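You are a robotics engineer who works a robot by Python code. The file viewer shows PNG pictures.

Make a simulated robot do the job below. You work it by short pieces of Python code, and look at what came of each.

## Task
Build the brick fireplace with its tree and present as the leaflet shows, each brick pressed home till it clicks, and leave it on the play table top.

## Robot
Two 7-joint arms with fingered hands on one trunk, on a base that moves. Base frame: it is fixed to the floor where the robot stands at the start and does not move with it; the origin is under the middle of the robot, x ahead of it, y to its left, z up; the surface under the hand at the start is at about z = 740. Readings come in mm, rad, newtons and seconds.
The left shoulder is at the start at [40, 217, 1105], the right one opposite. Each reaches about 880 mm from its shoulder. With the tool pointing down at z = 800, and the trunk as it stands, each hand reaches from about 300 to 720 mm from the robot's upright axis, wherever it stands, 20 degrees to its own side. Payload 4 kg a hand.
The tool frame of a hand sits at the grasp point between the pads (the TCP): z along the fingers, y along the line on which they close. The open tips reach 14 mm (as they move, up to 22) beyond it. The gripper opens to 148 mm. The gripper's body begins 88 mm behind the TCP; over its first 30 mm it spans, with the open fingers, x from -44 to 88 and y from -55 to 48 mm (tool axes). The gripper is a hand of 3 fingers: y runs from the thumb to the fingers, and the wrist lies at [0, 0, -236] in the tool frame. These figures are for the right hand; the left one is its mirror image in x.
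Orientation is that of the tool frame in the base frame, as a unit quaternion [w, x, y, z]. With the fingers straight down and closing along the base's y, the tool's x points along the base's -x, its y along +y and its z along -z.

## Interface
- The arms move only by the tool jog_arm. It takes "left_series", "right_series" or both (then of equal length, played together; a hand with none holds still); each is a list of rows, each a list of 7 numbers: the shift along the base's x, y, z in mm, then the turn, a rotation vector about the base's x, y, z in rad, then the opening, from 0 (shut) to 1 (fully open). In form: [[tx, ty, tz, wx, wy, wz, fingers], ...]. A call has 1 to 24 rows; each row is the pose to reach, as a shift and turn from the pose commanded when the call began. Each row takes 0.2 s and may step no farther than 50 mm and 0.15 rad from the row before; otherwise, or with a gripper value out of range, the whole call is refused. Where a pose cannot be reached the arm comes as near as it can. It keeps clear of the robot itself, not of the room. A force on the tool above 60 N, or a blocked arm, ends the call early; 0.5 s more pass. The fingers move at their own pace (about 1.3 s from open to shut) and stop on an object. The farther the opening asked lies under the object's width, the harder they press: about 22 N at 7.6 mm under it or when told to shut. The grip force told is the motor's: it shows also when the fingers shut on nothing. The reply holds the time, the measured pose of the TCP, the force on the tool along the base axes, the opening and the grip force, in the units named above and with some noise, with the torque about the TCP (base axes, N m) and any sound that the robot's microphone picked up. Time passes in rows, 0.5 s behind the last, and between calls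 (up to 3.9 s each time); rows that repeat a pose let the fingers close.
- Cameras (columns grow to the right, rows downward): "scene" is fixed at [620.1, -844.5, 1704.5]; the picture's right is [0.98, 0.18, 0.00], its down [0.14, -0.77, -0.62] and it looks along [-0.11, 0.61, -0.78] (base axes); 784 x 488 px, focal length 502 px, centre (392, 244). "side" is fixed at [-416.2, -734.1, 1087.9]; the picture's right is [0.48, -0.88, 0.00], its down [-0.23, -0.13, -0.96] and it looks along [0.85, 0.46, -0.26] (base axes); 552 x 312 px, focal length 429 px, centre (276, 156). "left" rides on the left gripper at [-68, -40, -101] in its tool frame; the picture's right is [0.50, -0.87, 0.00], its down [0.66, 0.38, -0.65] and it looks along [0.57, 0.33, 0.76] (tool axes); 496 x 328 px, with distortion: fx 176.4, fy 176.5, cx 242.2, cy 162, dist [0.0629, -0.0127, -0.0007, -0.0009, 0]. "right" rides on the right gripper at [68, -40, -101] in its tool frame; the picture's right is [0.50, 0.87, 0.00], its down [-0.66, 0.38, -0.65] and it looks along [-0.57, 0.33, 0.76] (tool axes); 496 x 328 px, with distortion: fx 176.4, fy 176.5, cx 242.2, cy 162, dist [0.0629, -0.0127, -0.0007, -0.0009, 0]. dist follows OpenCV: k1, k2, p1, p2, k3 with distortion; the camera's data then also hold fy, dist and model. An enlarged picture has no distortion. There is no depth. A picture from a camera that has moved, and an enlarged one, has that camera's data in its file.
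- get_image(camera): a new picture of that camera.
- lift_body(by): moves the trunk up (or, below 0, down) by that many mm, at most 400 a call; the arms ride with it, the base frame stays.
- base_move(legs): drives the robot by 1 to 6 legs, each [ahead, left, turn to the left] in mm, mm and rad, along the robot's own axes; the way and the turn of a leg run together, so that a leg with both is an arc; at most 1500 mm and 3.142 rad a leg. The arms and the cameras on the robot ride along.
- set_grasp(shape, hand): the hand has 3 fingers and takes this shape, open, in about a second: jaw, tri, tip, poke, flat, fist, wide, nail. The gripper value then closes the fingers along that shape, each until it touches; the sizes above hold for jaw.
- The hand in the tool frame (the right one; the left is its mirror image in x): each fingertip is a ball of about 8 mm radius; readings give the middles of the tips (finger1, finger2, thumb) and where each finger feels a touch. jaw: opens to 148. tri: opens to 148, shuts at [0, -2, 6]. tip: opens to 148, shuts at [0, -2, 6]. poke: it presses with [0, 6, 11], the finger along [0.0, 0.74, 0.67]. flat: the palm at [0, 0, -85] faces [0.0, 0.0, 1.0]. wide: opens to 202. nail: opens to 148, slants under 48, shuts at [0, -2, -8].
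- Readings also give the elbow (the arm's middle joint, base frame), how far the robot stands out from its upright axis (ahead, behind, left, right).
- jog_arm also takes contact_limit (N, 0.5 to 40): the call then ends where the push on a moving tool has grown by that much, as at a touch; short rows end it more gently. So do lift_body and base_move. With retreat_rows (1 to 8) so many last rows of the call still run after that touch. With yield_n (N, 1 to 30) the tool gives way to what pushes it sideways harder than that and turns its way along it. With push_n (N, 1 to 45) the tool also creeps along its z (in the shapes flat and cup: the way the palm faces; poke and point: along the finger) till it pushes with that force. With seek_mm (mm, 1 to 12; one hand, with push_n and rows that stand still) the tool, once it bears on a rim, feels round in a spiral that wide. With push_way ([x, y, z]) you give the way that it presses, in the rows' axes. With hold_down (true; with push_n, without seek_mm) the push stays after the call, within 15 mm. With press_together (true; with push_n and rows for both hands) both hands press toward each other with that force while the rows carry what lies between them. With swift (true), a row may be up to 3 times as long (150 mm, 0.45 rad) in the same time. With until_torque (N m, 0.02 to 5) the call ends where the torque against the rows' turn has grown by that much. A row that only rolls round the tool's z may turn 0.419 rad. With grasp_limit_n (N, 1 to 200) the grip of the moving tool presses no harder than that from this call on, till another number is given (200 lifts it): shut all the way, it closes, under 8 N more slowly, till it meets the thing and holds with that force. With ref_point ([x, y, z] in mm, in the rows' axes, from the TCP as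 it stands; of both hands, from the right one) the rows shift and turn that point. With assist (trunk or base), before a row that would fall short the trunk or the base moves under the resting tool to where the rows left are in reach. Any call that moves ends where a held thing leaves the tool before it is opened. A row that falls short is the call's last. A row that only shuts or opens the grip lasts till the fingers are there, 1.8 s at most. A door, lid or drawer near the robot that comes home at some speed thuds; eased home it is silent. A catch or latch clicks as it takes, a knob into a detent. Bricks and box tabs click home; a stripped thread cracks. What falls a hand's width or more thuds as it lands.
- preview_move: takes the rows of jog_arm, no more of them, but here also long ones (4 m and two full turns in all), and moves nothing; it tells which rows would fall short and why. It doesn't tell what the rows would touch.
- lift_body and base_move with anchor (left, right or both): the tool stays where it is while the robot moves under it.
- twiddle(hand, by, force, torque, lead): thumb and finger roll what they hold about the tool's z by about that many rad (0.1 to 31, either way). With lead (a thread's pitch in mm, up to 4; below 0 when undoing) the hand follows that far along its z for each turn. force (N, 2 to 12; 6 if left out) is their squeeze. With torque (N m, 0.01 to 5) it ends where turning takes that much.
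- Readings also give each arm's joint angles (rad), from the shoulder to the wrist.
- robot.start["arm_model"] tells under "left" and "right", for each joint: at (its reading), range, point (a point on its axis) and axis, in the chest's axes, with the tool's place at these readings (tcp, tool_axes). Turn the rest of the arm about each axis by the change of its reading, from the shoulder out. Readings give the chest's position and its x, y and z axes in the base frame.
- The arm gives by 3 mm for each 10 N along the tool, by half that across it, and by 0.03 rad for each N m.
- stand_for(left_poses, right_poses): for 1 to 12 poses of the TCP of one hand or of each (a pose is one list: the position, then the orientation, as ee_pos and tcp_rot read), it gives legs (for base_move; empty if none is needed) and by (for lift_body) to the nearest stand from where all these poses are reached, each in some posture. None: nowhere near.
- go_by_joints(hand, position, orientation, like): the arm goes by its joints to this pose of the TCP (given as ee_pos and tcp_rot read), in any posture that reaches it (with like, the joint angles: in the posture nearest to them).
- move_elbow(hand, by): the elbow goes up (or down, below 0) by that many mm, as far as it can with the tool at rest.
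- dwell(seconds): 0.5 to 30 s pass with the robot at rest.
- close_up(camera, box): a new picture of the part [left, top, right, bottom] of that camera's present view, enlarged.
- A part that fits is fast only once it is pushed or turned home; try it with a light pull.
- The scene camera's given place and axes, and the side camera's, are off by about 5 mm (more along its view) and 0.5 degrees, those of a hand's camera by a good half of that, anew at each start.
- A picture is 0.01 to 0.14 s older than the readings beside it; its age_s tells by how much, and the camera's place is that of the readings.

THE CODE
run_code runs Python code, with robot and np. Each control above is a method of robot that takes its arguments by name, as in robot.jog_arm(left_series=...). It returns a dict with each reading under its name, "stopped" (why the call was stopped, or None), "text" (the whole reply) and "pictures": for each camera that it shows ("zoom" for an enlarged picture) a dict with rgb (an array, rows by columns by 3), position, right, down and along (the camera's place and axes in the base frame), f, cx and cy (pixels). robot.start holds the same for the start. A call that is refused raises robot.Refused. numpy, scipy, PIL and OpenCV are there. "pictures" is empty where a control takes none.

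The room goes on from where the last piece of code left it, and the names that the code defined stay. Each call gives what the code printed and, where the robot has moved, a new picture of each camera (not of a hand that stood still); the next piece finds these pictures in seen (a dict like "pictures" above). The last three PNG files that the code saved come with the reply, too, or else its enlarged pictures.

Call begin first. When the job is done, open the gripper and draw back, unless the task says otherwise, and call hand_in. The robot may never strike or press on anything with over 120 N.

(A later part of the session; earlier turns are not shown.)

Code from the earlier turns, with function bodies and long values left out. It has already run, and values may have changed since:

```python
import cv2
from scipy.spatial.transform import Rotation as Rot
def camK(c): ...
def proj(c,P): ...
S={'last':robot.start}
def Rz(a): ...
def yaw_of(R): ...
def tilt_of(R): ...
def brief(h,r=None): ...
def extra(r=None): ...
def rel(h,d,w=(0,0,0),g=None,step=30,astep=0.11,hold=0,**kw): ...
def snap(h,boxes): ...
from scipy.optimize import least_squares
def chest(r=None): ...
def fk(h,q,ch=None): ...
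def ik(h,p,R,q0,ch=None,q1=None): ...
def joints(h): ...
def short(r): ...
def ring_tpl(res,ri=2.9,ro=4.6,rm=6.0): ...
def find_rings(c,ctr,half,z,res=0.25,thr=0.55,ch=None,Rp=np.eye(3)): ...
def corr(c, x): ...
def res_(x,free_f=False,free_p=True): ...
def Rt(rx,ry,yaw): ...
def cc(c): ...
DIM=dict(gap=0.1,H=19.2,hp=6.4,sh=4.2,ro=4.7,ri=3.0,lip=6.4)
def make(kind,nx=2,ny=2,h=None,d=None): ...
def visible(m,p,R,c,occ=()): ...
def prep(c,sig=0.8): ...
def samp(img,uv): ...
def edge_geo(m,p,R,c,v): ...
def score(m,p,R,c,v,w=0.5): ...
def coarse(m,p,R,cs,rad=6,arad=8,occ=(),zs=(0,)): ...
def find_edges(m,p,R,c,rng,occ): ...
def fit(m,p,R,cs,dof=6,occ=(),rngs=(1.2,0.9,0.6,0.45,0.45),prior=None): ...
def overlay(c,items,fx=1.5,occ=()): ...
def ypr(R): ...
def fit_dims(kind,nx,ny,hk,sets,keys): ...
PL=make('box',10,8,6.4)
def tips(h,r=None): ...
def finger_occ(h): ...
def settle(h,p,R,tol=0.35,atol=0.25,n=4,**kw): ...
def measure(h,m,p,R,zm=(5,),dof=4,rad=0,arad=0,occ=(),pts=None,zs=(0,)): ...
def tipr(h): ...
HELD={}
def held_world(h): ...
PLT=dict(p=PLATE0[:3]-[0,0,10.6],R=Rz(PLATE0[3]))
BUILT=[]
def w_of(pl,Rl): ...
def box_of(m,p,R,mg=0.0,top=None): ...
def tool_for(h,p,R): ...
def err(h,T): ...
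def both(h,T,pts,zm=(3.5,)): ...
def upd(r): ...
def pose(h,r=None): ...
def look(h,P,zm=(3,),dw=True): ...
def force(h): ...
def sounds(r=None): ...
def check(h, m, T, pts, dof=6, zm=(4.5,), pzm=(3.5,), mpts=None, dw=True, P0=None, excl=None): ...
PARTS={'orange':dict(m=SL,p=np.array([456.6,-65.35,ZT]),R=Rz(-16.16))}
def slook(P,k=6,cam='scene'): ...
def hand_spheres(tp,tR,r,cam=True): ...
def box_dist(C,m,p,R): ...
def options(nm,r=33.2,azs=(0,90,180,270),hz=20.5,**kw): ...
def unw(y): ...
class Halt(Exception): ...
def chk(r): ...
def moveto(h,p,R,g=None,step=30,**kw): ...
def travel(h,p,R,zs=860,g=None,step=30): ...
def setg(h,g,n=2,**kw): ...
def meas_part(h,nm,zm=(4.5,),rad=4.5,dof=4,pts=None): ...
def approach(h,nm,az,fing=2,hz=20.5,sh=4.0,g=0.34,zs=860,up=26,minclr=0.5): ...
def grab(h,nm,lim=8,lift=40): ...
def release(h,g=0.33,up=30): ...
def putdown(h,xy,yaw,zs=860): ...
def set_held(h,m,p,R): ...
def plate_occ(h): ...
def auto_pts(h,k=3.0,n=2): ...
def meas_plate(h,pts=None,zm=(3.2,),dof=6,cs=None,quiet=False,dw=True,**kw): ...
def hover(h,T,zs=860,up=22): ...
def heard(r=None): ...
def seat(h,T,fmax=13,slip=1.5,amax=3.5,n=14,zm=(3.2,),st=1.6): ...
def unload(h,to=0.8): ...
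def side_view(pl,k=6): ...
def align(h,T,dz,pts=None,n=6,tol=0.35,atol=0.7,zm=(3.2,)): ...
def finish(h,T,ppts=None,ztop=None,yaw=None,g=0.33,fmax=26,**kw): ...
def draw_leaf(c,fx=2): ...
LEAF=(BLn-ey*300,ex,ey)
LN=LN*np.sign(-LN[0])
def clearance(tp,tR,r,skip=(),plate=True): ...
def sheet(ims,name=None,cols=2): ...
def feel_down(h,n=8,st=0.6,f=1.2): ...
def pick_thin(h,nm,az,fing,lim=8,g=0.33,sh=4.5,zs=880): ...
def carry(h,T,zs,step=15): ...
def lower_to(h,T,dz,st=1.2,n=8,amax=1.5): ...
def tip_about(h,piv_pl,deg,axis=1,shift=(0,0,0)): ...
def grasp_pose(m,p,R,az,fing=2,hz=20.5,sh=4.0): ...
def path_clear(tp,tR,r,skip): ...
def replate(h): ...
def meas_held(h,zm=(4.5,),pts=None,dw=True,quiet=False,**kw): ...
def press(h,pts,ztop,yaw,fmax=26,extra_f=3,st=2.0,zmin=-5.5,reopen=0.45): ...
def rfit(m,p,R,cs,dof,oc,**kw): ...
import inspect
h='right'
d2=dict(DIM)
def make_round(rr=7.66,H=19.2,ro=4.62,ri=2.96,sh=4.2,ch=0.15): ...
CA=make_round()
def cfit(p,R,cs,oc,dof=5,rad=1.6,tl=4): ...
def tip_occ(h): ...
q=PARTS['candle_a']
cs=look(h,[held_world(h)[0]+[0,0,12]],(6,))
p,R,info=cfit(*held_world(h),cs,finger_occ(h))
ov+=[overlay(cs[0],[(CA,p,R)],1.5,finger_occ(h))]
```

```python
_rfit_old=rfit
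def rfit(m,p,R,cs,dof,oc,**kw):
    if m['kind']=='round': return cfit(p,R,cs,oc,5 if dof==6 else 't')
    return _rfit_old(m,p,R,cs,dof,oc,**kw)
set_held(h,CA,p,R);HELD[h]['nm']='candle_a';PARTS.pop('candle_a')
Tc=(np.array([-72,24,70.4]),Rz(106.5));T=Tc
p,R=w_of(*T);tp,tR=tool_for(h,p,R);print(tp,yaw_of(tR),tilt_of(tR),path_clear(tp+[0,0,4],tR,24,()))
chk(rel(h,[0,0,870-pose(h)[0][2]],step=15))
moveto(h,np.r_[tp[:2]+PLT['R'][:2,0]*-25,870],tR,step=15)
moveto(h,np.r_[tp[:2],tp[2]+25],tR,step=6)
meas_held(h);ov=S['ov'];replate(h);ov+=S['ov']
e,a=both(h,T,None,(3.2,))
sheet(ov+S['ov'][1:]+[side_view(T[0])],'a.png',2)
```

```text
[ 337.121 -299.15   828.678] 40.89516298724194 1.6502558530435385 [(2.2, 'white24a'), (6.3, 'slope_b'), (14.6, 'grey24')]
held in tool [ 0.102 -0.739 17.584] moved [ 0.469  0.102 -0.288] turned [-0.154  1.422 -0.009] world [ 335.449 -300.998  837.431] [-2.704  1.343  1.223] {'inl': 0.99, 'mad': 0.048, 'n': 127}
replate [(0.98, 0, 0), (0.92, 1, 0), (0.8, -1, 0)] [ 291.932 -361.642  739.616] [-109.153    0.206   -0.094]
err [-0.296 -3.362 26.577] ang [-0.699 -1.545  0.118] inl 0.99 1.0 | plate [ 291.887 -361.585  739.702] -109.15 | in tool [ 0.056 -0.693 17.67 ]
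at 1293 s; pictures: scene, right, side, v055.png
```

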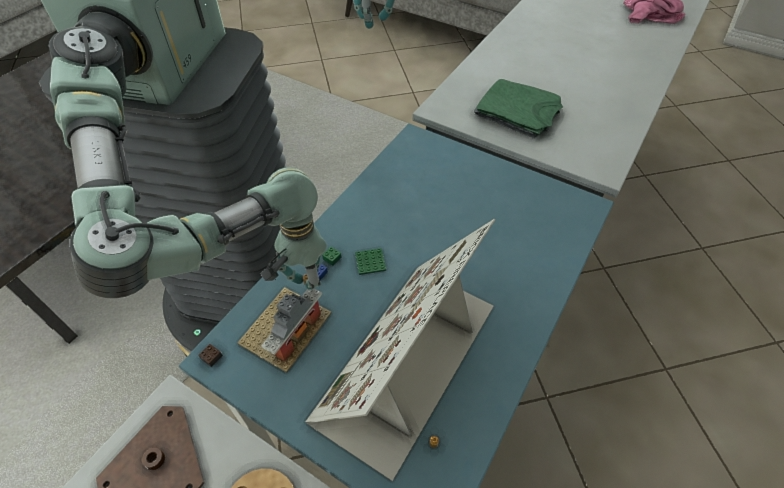

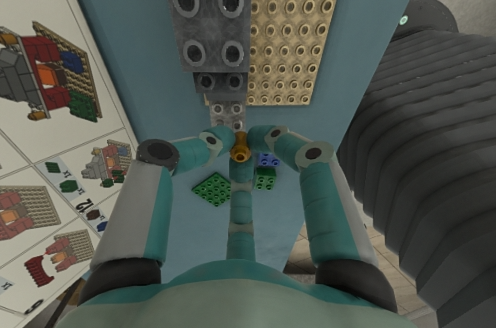

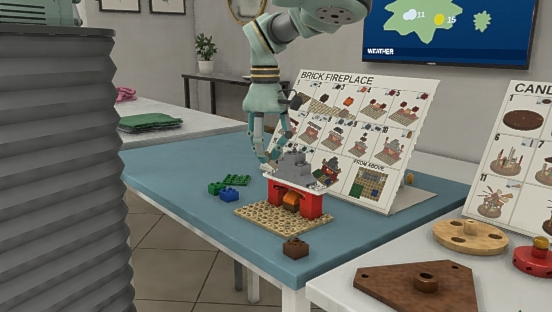

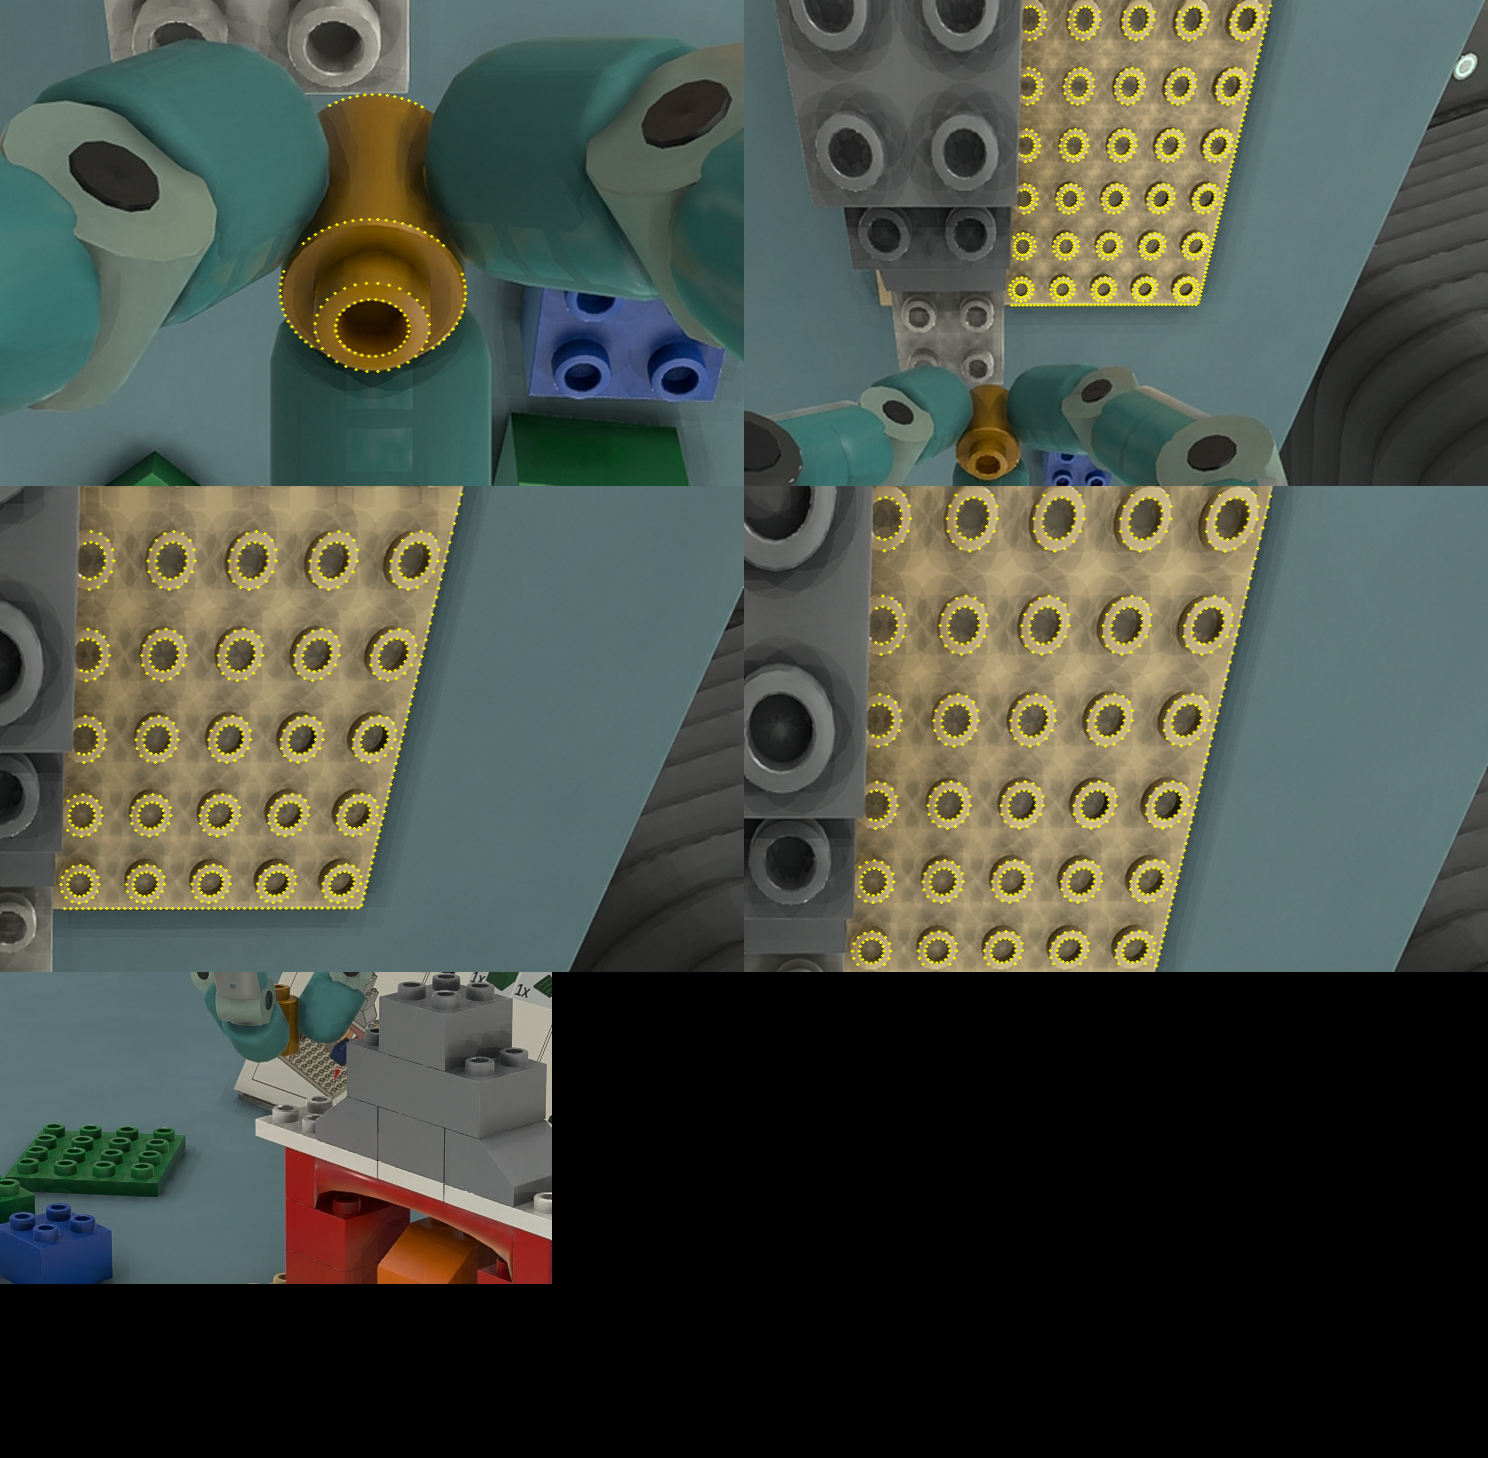

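```python
def build_items(names=None):
    it=[(PL,np.zeros(3),np.eye(3),'plate')]+list(BUILT)
    return [x for x in it if names is None or x[3] in names]
def fit_build(p,R,cs,oc,names=None,idx=(0,1,2,3,4,5),rngs=(0.9,0.6,0.45),piv=(0,0,0)):
    allit=build_items();idx=list(idx);piv=np.array(piv,float)
    for rng in rngs:
        Ed=[]
        for m,pl,Rl,nm in build_items(names):
            o=list(oc)+[box_of(m2,p+R@pl2,R@Rl2,-0.2,0) for m2,pl2,Rl2,n2 in allit if n2!=nm]
            for c in cs:
                e=find_edges(m,p+R@pl,R@Rl,c,rng,o)
                if e is not None and len(e[0]): Ed.append((c,m['P'][e[0]]@Rl.T+pl,e))
        c0=p+R@piv
        def ap(y):
            x=np.zeros(6);x[idx]=y;Q=Rot.from_rotvec(x[3:]/50).as_matrix();return c0+x[:3]+Q@(p-c0),Q@R
        def f(y,raw=False):
            pp,RR=ap(y);r=np.concatenate([((proj(c,P@RR.T+pp)-e[1])*e[2]).sum(1)/e[3]*(1 if raw else e[4]) for c,P,e in Ed])
            return r if raw else np.r_[r,y*0.05]
        s=least_squares(f,np.zeros(len(idx)),loss='cauchy',f_scale=max(0.1,rng/5));e=f(s.x,True);p,R=ap(s.x)
    return p,R,dict(inl=round(float((np.abs(e)<0.3).mean()),2),mad=round(float(np.median(np.abs(e))),3),n=len(e))
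def ov_build(c,p,R,oc,names=None,fx=1.5,extra=()):
    im=cv2.resize(c['rgb'],None,fx=fx,fy=fx,interpolation=cv2.INTER_CUBIC);allit=build_items()
    L=[(m,p+R@pl,R@Rl,list(oc)+[box_of(m2,p+R@pl2,R@Rl2,-0.2,0) for m2,pl2,Rl2,n2 in allit if n2!=nm],(255,255,0)) for m,pl,Rl,nm in build_items(names)]+list(extra)
    for m,pp,RR,o,col in L:
        v=visible(m,pp,RR,c,o)
        if v.sum():
            for u in (proj(c,m['P'][v]@RR.T+pp)+.5)*fx-.5: cv2.circle(im,(int(round(u[0]*16)),int(round(u[1]*16))),12,col,-1,cv2.LINE_AA,4)
    return im
def held_occ(h):
    if h not in HELD: return []
    p,R=held_world(h)
    if HELD[h]['m']['kind']=='round': return [(p+R[:,2]*z,9.0) for z in (3,10,17)]
    return [box_of(HELD[h]['m'],p,R)]
ok=align(h,T,14,n=3,tol=0.5,atol=2.0)
cs=look(h,[w_of([-56,32,75],np.eye(3))[0]],(5,))+look(h,[w_of([-24,10,90],np.eye(3))[0]],(2.5,),dw=False)
oc=finger_occ(h)+held_occ(h)
p,R,info=fit_build(PLT['p'],PLT['R'],cs,oc,piv=T[0]);print(info,((p+R@T[0])-w_of(*T)[0])@PLT['R'],ypr(R))
p2,R2,info=fit_build(p,R,cs[:1],oc,['white24a'],idx=(0,1),piv=T[0]);print(info,((p2+R2@T[0])-w_of(*T)[0])@PLT['R'])
sheet([ov_build(c,p,R,oc) for c in cs],cols=2)
```

```text
err [-0.278 -3.349 26.586] ang [-0.643 -1.484  0.114] inl 0.99 1.0 | plate [ 291.889 -361.596  739.725] -109.15 | in tool [ 0.039 -0.702 17.668]
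err [ 0.861 -1.537 13.951] ang [-0.211 -0.104  0.103] inl 0.99 0.98 | plate [ 290.939 -360.94   739.62 ] -109.23 | in tool [ 0.108 -0.781 17.592]
err [-0.487 -0.559 13.929] ang [-0.07   0.76   0.132] inl 0.98 1.0 | plate [ 292.077 -362.46   739.565] -109.25 | in tool [ 0.238 -0.78  17.37 ]
err [-0.369  0.238 14.5  ] ang [-0.119  0.809  0.113] inl 1.0 1.0 | plate [ 291.965 -362.406  740.359] -109.22 | in tool [ 0.233 -0.765 17.383]
{'inl': 0.96, 'mad': 0.064, 'n': 1466} [ 0.021 -0.033  0.237] [-109.189    0.02     0.085]
{'inl': 0.96, 'mad': 0.073, 'n': 68} [ 0.014 -0.082  0.237]
at 1297 s; pictures: scene, right, side, v056.png
```

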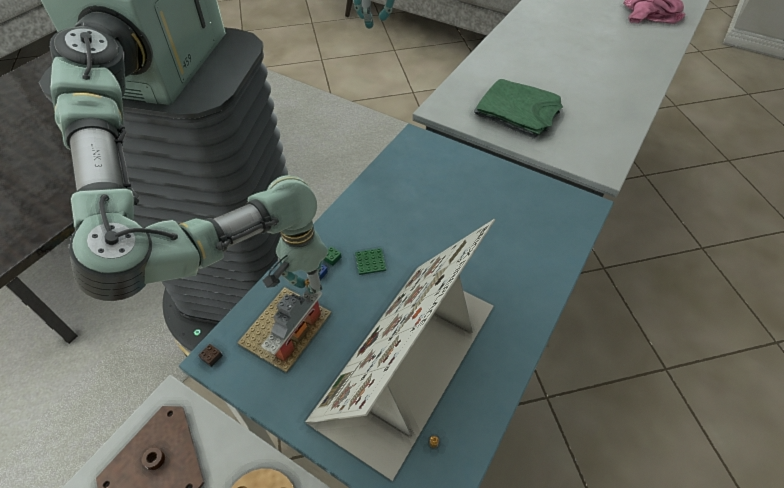

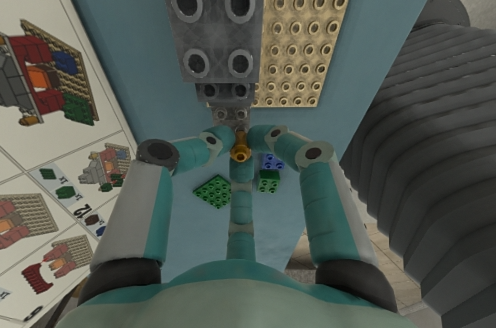

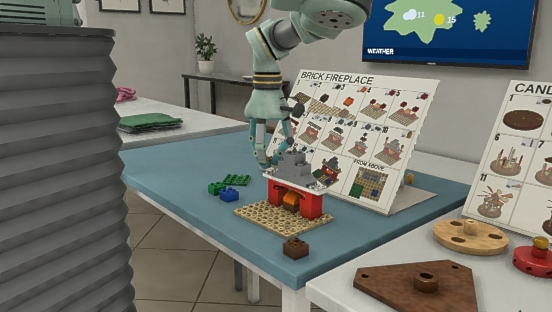

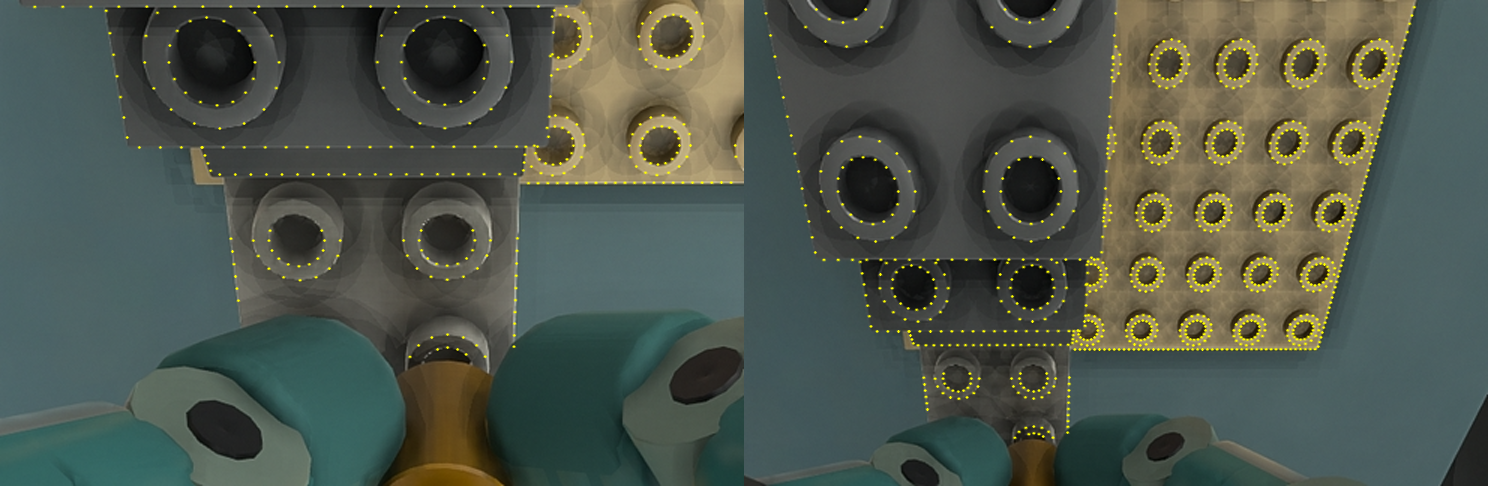

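```python
def side_err(h,T,cam='side',P=None):
    pw=w_of(*T)[0];c=slook(pw+[0,0,8],6,cam);oc=finger_occ(h)+held_occ(h)
    tp,tR=pose(h)
    names=['white24a','white24b','slope_a','slope_b','grey_b','arch','grey24','white22','grey_a']
    # shift the camera so that the build fits
    best=None
    for a in (-2,0,2):
        for b in (-2,0,2):
            d=a*np.array(c['right'])+b*np.array(c['down'])
            p,R,info=fit_build(PLT['p']+d,PLT['R'],[c],oc,names,idx=(1,2) if cam=='side' else (0,1),rngs=(1.5,0.9),piv=T[0])
            if best is None or info['inl']*info['n']>best[2]['inl']*best[2]['n']: best=(p,R,info)
    c=dict(c);c['position']=np.array(c['position'])-(best[0]-PLT['p'])
    pc,Rc=P or held_world(h);ray_=pc+Rc[:,2]*12-S['full']['position'];ray_/=np.linalg.norm(ray_)
    sc=[]
    fo=finger_occ(h)
    for s in np.arange(-3,3.1,0.25):
        e=find_edges(CA,pc+ray_*s,Rc,c,0.8,fo)
        r=((proj(c,CA['P'][e[0]]@Rc.T+pc+ray_*s)-e[1])*e[2]).sum(1)/e[3];sc.append((float((np.exp(-0.5*(r/0.25)**2)*e[4]).sum()/e[5]),s))
    b=max(sc);print('side fit',best[2],'ray shift',b,'->',(ray_*b[1])@PLT['R'])
    im=ov_build(c,PLT['p'],PLT['R'],oc,names,fx=3,extra=[(CA,pc,Rc,fo,(255,0,255))])
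    u=(proj(c,pw+[0,0,12])[0]*3).astype(int);return im[max(0,u[1]-250):u[1]+200,max(0,u[0]-300):u[0]+300],(ray_*b[1])@PLT['R']
ok=align(h,T,7,n=3,tol=0.4,atol=2.0)
im,dd=side_err(h,T)
sheet(S['ov'][:1]+[im],cols=2)
```

```text
err [-0.392  0.205 14.557] ang [-0.023  0.81   0.123] inl 0.99 1.0 | plate [ 291.967 -362.456  740.351] -109.22 | in tool [ 0.233 -0.804 17.355]
err [0.102 0.84  6.875] ang [-0.126  0.707  0.129] inl 0.99 1.0 | plate [ 292.461 -362.07   740.98 ] -109.28 | in tool [ 0.275 -0.756 17.365]
err [ 0.284 -0.506  7.493] ang [-0.045  0.666  0.121] inl 0.97 0.98 | plate [ 291.526 -361.276  738.708] -109.31 | in tool [ 0.281 -0.817 17.332]
err [0.243 0.145 7.128] ang [-0.119  0.231  0.107] inl 0.99 1.0 | plate [ 291.673 -362.09   739.423] -109.33 | in tool [ 0.209 -0.75  17.41 ]
side fit {'inl': 0.76, 'mad': 0.204, 'n': 1086} ray shift (0.5717078029414464, np.float64(1.5)) -> [-0.889  0.011 -1.208]
at 1301 s; pictures: scene, right, side, v057.png
```

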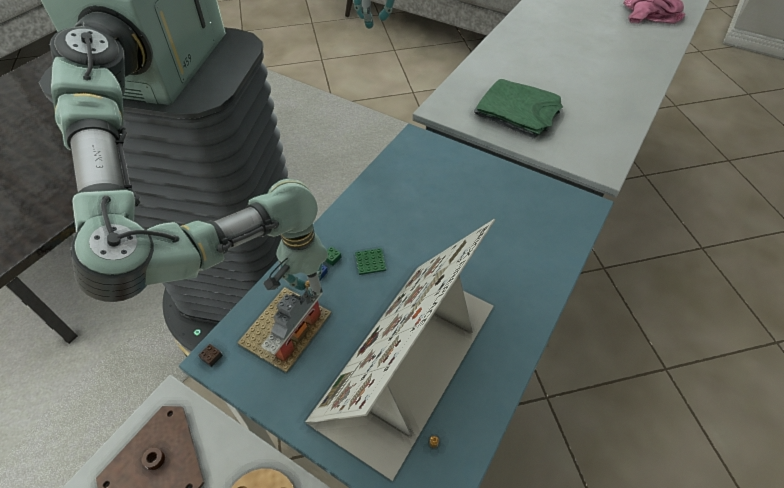

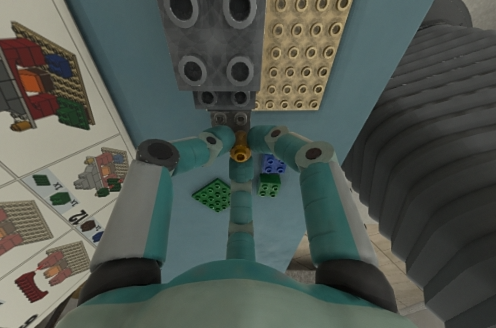

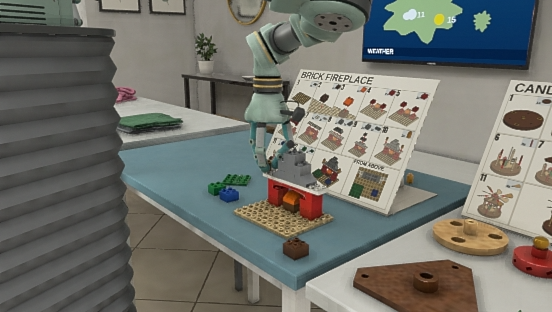

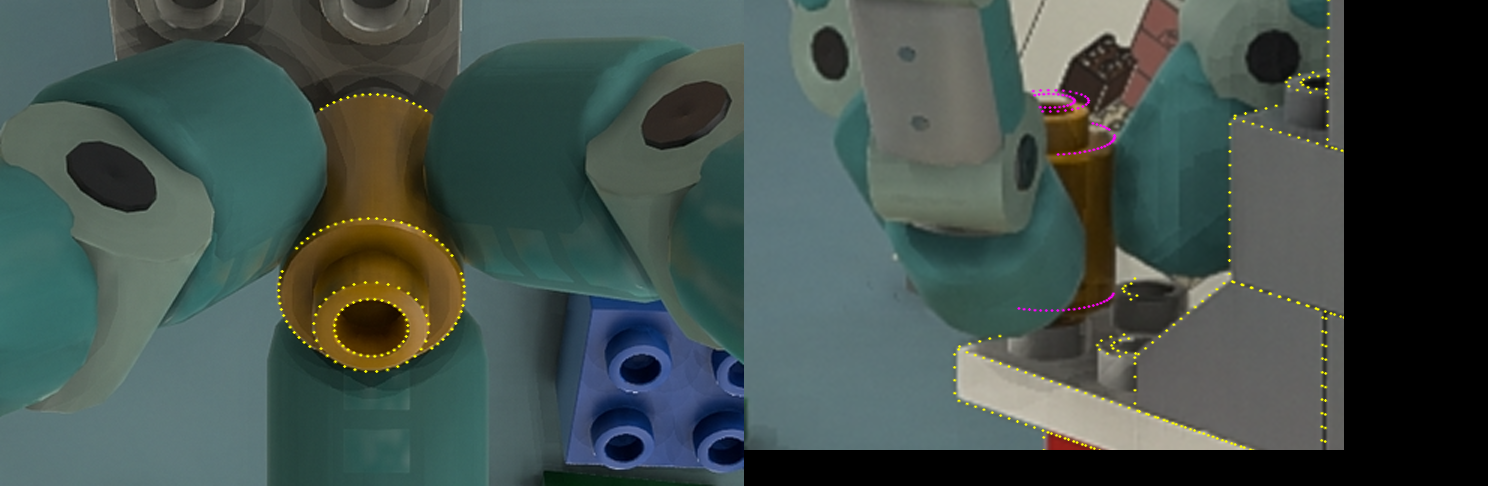

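```python
Tb=(T[0]+np.array([0.6,0,1.0]),T[1])
cl,e,a=seat(h,Tb,fmax=2.5,st=0.9,amax=4,slip=1.2)
im,dd=side_err(h,T);brief(h)
sheet(S['ov'][:1]+[im],cols=2)
```

```text
e [-0.6   0.13  4.5 ] a [-0.1  0.3  0.1] F [-0.   0.6 -0.2] slip [-0. -0.  0.] 0.99 1.0  
 e [-0.38  0.    3.5 ] a [0.3 1.4 0.1] F [0.3 0.6 0.5] slip [-0.1  0.  -0.1] 0.99 1.0  
 e [-0.27  0.01  3.31] a [1.  2.4 0.1] F [0.8 0.4 2.3] slip [-0.2  0.  -0.5] 0.99 1.0  
 e [-0.4  -0.06  2.9 ] a [1.9 1.7 0.1] F [ 0.6 -0.   3.4] slip [-0.3 -0.2 -0.4] 0.98 1.0  
side fit {'inl': 0.79, 'mad': 0.168, 'n': 1077} ray shift (0.60358550688395, np.float64(1.75)) -> [-1.037  0.014 -1.41 ]
right p=[ 338.9 -301.   829.8] yaw=40.96 tilt=0.47 F=[0.7, -0.3, 3.2] T=[0.0, -0.04, 0.03] w=13.2 gf=7.0 stop=None | right_touch: [[7.5, 4.4, 6.0], [-6.5, 3.4, 6.1], [0.1, -8.3, 5.9]]
at 1306 s; pictures: scene, right, side, v058.png
```

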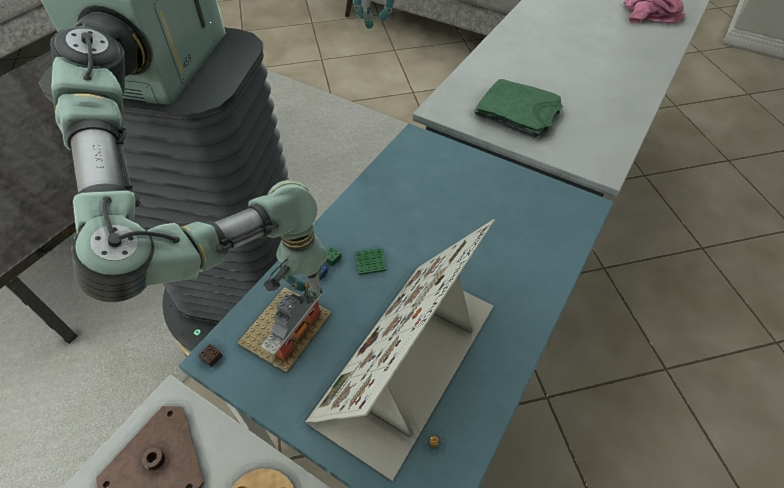

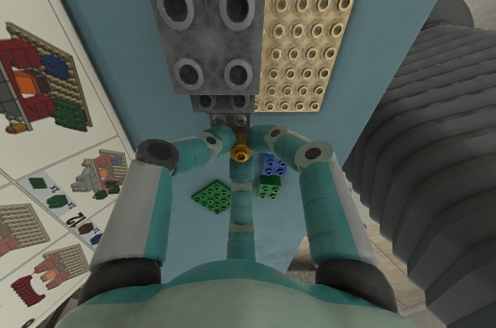

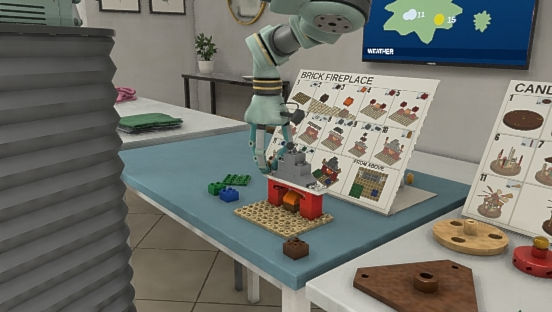

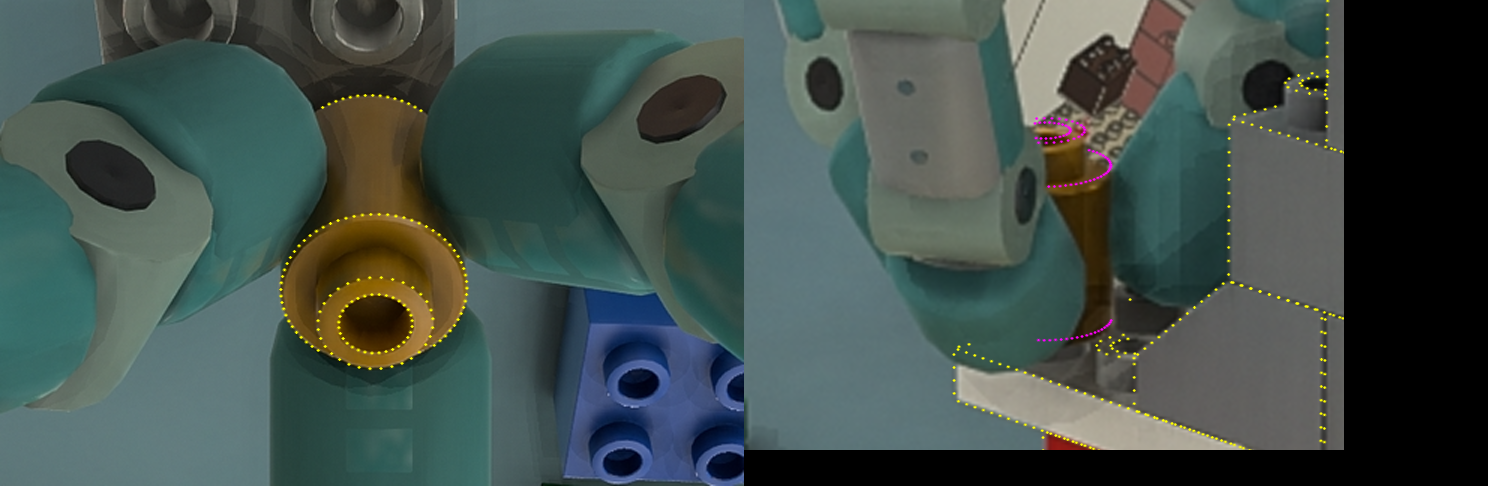

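```python
unload(h);yw=yaw_of(pose(h)[1]);release(h,0.19,24)
e,a=check(h,CA,T,None,P0=(T[0]+[0,0,3],T[1]));ov=S['ov'][:1]
Pc=w_of(T[0]+e,Rot.from_rotvec(np.radians(a)).as_matrix()@T[1])
im,dd=side_err(h,T,P=Pc)
sheet(ov+[im],cols=2)
```

```text
unloaded [-0.05 -0.18 -0.66]
released 26.7 [ 0.3  -0.03 -0.1 ] None
placed err [0.108 0.006 3.756] ang [0.78  0.884 0.   ] inl 0.99 1.0 | plate [ 293.473 -360.553  739.294] -109.43
side fit {'inl': 0.76, 'mad': 0.184, 'n': 1127} ray shift (0.4441830344031986, np.float64(1.0)) -> [-0.519  0.008 -0.855]
at 1311 s; pictures: scene, right, side, v059.png
```

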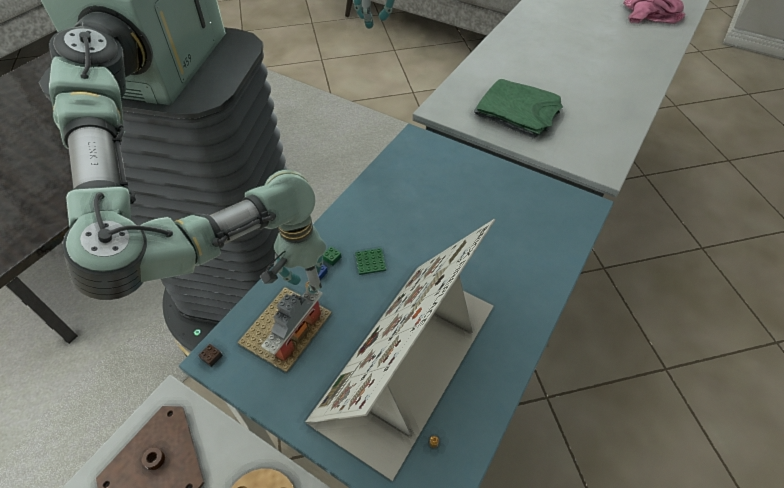

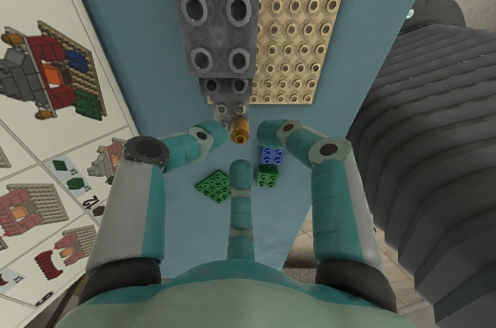

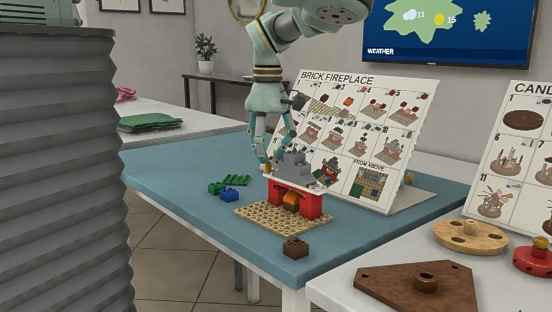

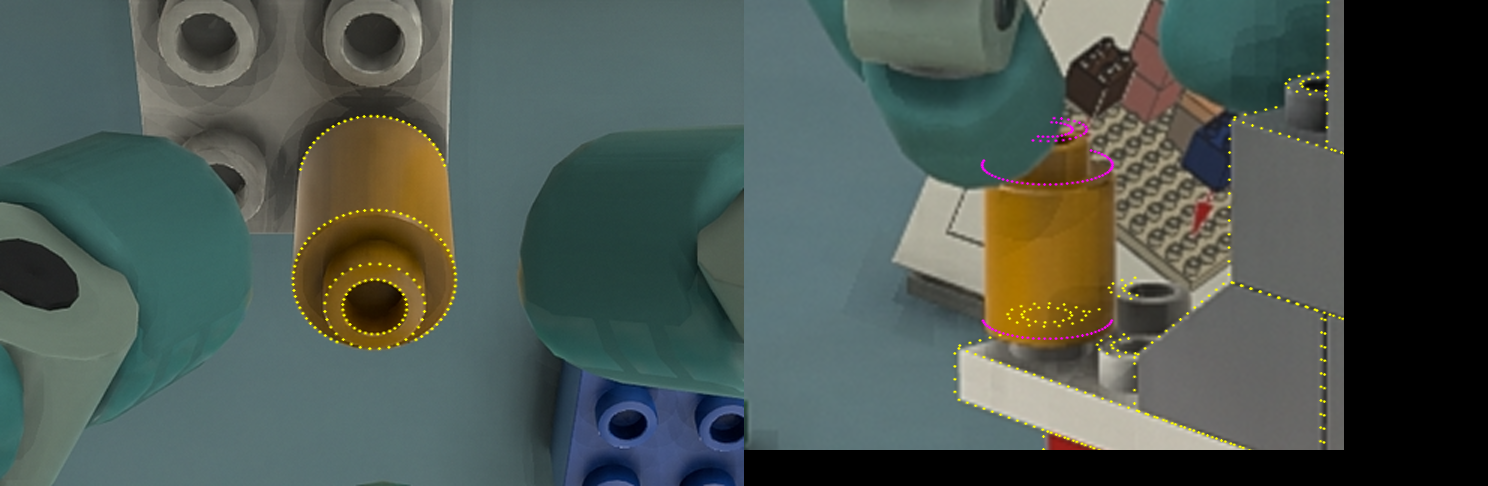

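```python
BUILT.append((CA,T[0]+[0,0,3],T[1],'tmpc'))
try: n=press(h,[(-72,24)],70.4+23.4,yw,fmax=18,extra_f=2,st=1.3,reopen=0.3)
finally: BUILT.pop()
e,a=check(h,CA,T,None);ov=S['ov'][:1]
im,dd=side_err(h,T,P=w_of(*T))
sheet(ov+[im],cols=2)
```

```text
press (-72, 24) 0.3 -0.1 1.6 2.6 2.9 3.8 click 5.2 7.9 lat [0.8 0.1] z -0.1 w 0.0
placed err [ 0.995 -0.21   1.551] ang [-0.495 -0.651 -0.004] inl 0.94 1.0 | plate [ 292.579 -361.681  739.613] -109.46
side fit {'inl': 0.76, 'mad': 0.192, 'n': 1127} ray shift (0.5384458841919478, np.float64(0.0)) -> [0. 0. 0.]
at 1331 s; pictures: scene, right, side, v060.png
```

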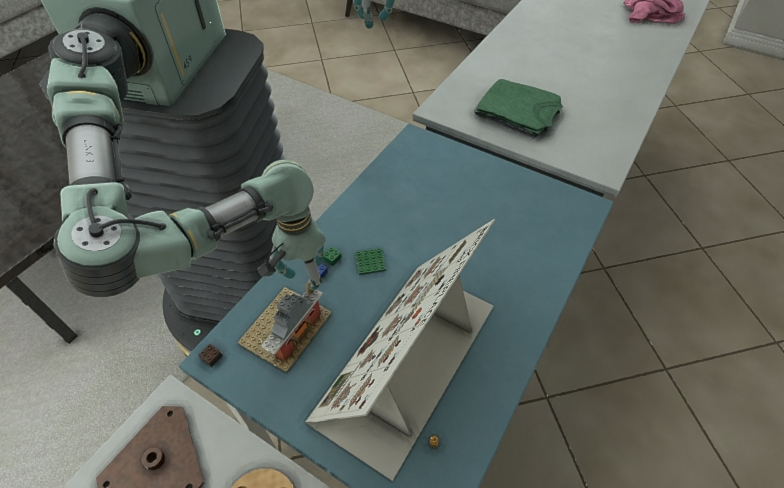

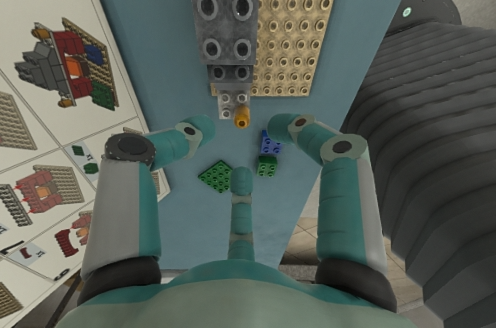

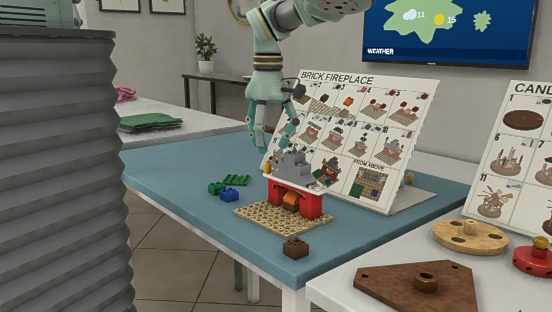

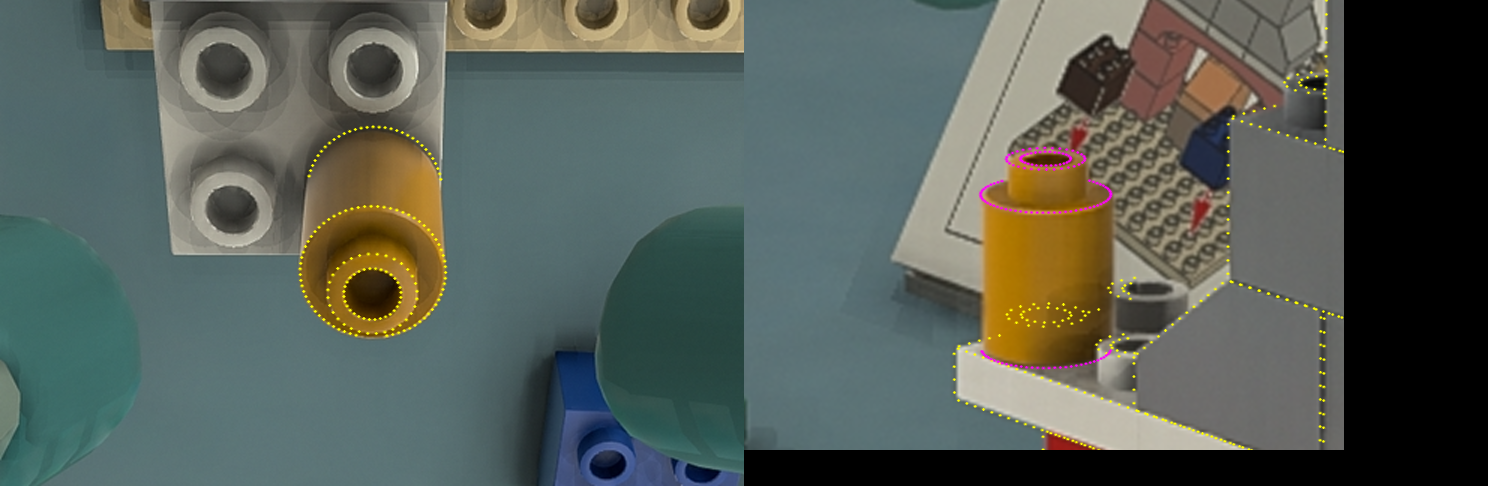

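```python
BUILT.append((CA,T[0],T[1],'candle_a'))
cs=look(h,[w_of(T[0]+[0,0,12],np.eye(3))[0]],(6,));meas_plate(h,quiet=True,dw=False)
for kw in (dict(),dict(rr=7.72),dict(rr=7.76),dict(rr=7.76,ro=4.68,ri=3.0),dict(rr=7.72,ro=4.68,ri=3.0,ch=0.0),dict(rr=7.76,ch=0)):
    mm=make_round(**kw);p,R,info=fit(mm,*w_of(*T),cs,5,finger_occ(h));print(kw,(p-PLT['p'])@PLT['R']-T[0],info)
print(robot.start['arm_model']['right'])
print(S['last']['text'])
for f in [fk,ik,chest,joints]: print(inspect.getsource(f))
print(LEAF,LN)
```

```text
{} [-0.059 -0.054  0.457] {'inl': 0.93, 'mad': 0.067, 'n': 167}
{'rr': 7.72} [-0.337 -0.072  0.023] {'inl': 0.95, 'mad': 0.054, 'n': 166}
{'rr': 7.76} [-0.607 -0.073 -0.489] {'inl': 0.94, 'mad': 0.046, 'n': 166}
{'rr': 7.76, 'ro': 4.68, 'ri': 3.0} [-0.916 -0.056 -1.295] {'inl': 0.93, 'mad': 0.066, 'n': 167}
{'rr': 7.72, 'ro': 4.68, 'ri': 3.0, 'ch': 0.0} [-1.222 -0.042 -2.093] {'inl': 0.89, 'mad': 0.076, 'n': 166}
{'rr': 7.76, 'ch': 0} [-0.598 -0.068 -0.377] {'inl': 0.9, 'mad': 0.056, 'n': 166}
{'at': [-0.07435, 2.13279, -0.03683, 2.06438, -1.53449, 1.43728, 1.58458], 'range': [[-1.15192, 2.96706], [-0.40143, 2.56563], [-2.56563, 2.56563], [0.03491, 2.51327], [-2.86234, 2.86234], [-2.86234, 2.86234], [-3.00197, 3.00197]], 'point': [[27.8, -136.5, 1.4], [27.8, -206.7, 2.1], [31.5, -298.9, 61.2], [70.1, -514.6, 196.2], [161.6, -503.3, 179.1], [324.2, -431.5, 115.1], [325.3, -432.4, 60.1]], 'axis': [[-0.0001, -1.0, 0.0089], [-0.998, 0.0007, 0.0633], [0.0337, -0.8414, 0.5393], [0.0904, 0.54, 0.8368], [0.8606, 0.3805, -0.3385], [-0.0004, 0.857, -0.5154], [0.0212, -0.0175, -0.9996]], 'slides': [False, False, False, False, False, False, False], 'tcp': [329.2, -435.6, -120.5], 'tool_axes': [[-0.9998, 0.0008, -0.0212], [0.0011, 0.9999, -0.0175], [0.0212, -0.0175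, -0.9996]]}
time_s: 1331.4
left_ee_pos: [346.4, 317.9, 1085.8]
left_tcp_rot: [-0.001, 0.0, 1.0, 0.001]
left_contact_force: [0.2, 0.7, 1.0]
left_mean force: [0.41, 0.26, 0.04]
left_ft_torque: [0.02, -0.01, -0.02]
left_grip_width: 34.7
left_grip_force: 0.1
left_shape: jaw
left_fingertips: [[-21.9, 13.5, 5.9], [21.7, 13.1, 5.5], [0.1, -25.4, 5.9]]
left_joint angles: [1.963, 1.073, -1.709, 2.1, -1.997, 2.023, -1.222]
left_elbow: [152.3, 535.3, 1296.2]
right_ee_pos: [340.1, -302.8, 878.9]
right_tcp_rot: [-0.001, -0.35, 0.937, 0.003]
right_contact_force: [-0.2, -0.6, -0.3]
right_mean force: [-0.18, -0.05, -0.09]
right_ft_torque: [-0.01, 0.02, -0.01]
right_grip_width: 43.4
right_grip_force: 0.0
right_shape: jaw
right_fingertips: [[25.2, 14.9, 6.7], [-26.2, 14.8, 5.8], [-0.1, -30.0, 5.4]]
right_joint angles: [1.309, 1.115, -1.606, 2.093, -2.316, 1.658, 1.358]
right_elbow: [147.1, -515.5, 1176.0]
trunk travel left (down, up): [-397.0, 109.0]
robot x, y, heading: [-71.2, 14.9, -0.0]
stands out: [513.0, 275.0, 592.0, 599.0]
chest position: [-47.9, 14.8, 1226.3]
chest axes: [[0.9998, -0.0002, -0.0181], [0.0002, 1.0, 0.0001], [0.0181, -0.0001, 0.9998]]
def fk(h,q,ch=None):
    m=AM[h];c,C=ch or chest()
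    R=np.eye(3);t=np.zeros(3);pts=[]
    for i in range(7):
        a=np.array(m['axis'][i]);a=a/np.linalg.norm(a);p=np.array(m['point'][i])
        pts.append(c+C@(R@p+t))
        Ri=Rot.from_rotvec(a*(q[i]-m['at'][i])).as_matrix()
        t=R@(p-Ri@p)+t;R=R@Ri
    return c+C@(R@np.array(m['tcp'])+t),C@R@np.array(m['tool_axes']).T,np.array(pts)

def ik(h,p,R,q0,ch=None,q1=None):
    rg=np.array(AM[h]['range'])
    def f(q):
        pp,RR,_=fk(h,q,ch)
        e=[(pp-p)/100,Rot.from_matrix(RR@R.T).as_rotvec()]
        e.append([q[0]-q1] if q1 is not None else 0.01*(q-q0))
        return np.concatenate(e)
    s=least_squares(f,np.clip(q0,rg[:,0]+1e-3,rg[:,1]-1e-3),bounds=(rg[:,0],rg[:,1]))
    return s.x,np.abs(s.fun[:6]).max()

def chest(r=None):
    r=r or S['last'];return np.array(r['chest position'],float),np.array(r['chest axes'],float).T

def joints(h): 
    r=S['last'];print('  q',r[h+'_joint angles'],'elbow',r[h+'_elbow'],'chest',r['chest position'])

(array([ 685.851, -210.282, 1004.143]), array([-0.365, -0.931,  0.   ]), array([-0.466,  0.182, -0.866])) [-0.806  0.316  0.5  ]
at 1331 s; pictures: scene, side, 3676_zoom.png, 3678_zoom.png, 3679_zoom.png
```

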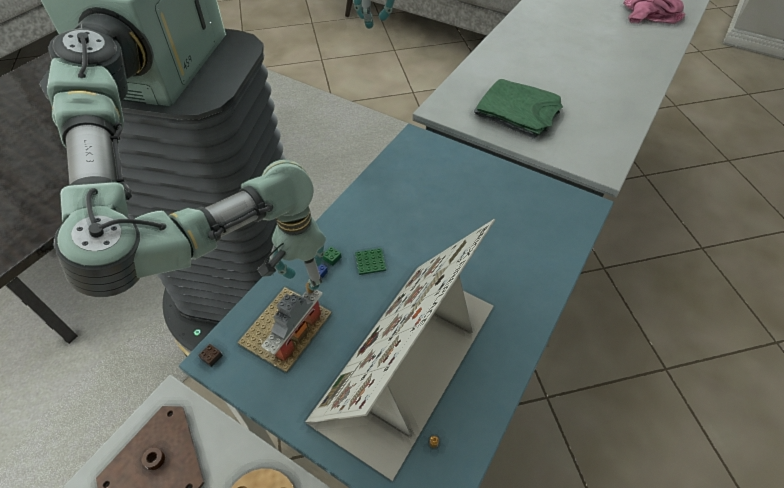

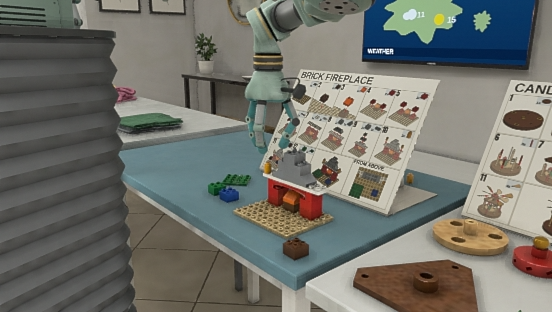

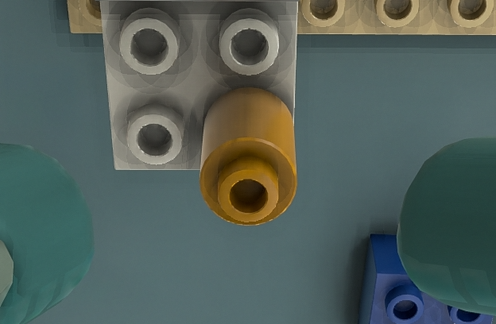

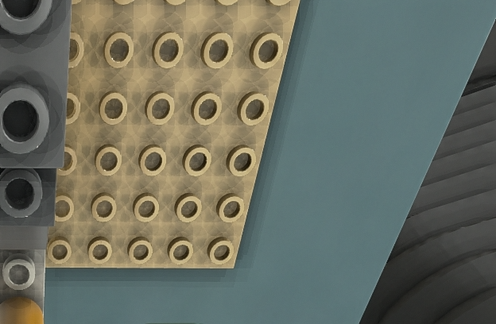

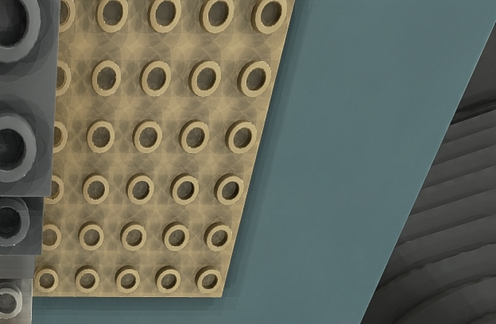

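```python
a=slook([560,-520,820],2.6,'scene');b=slook([560,-540,860],2.2,'side');tp,tR=pose(h)
c=slook(tp+[0,-60,240],3,'scene');d=slook([250,-330,1000],2.0,'side')
sheet([a['rgb'],c['rgb'],cv2.resize(b['rgb'],(784,443)),cv2.resize(d['rgb'],(784,443))],cols=2)
```

```text
at 1331 s; pictures: v061.png
```

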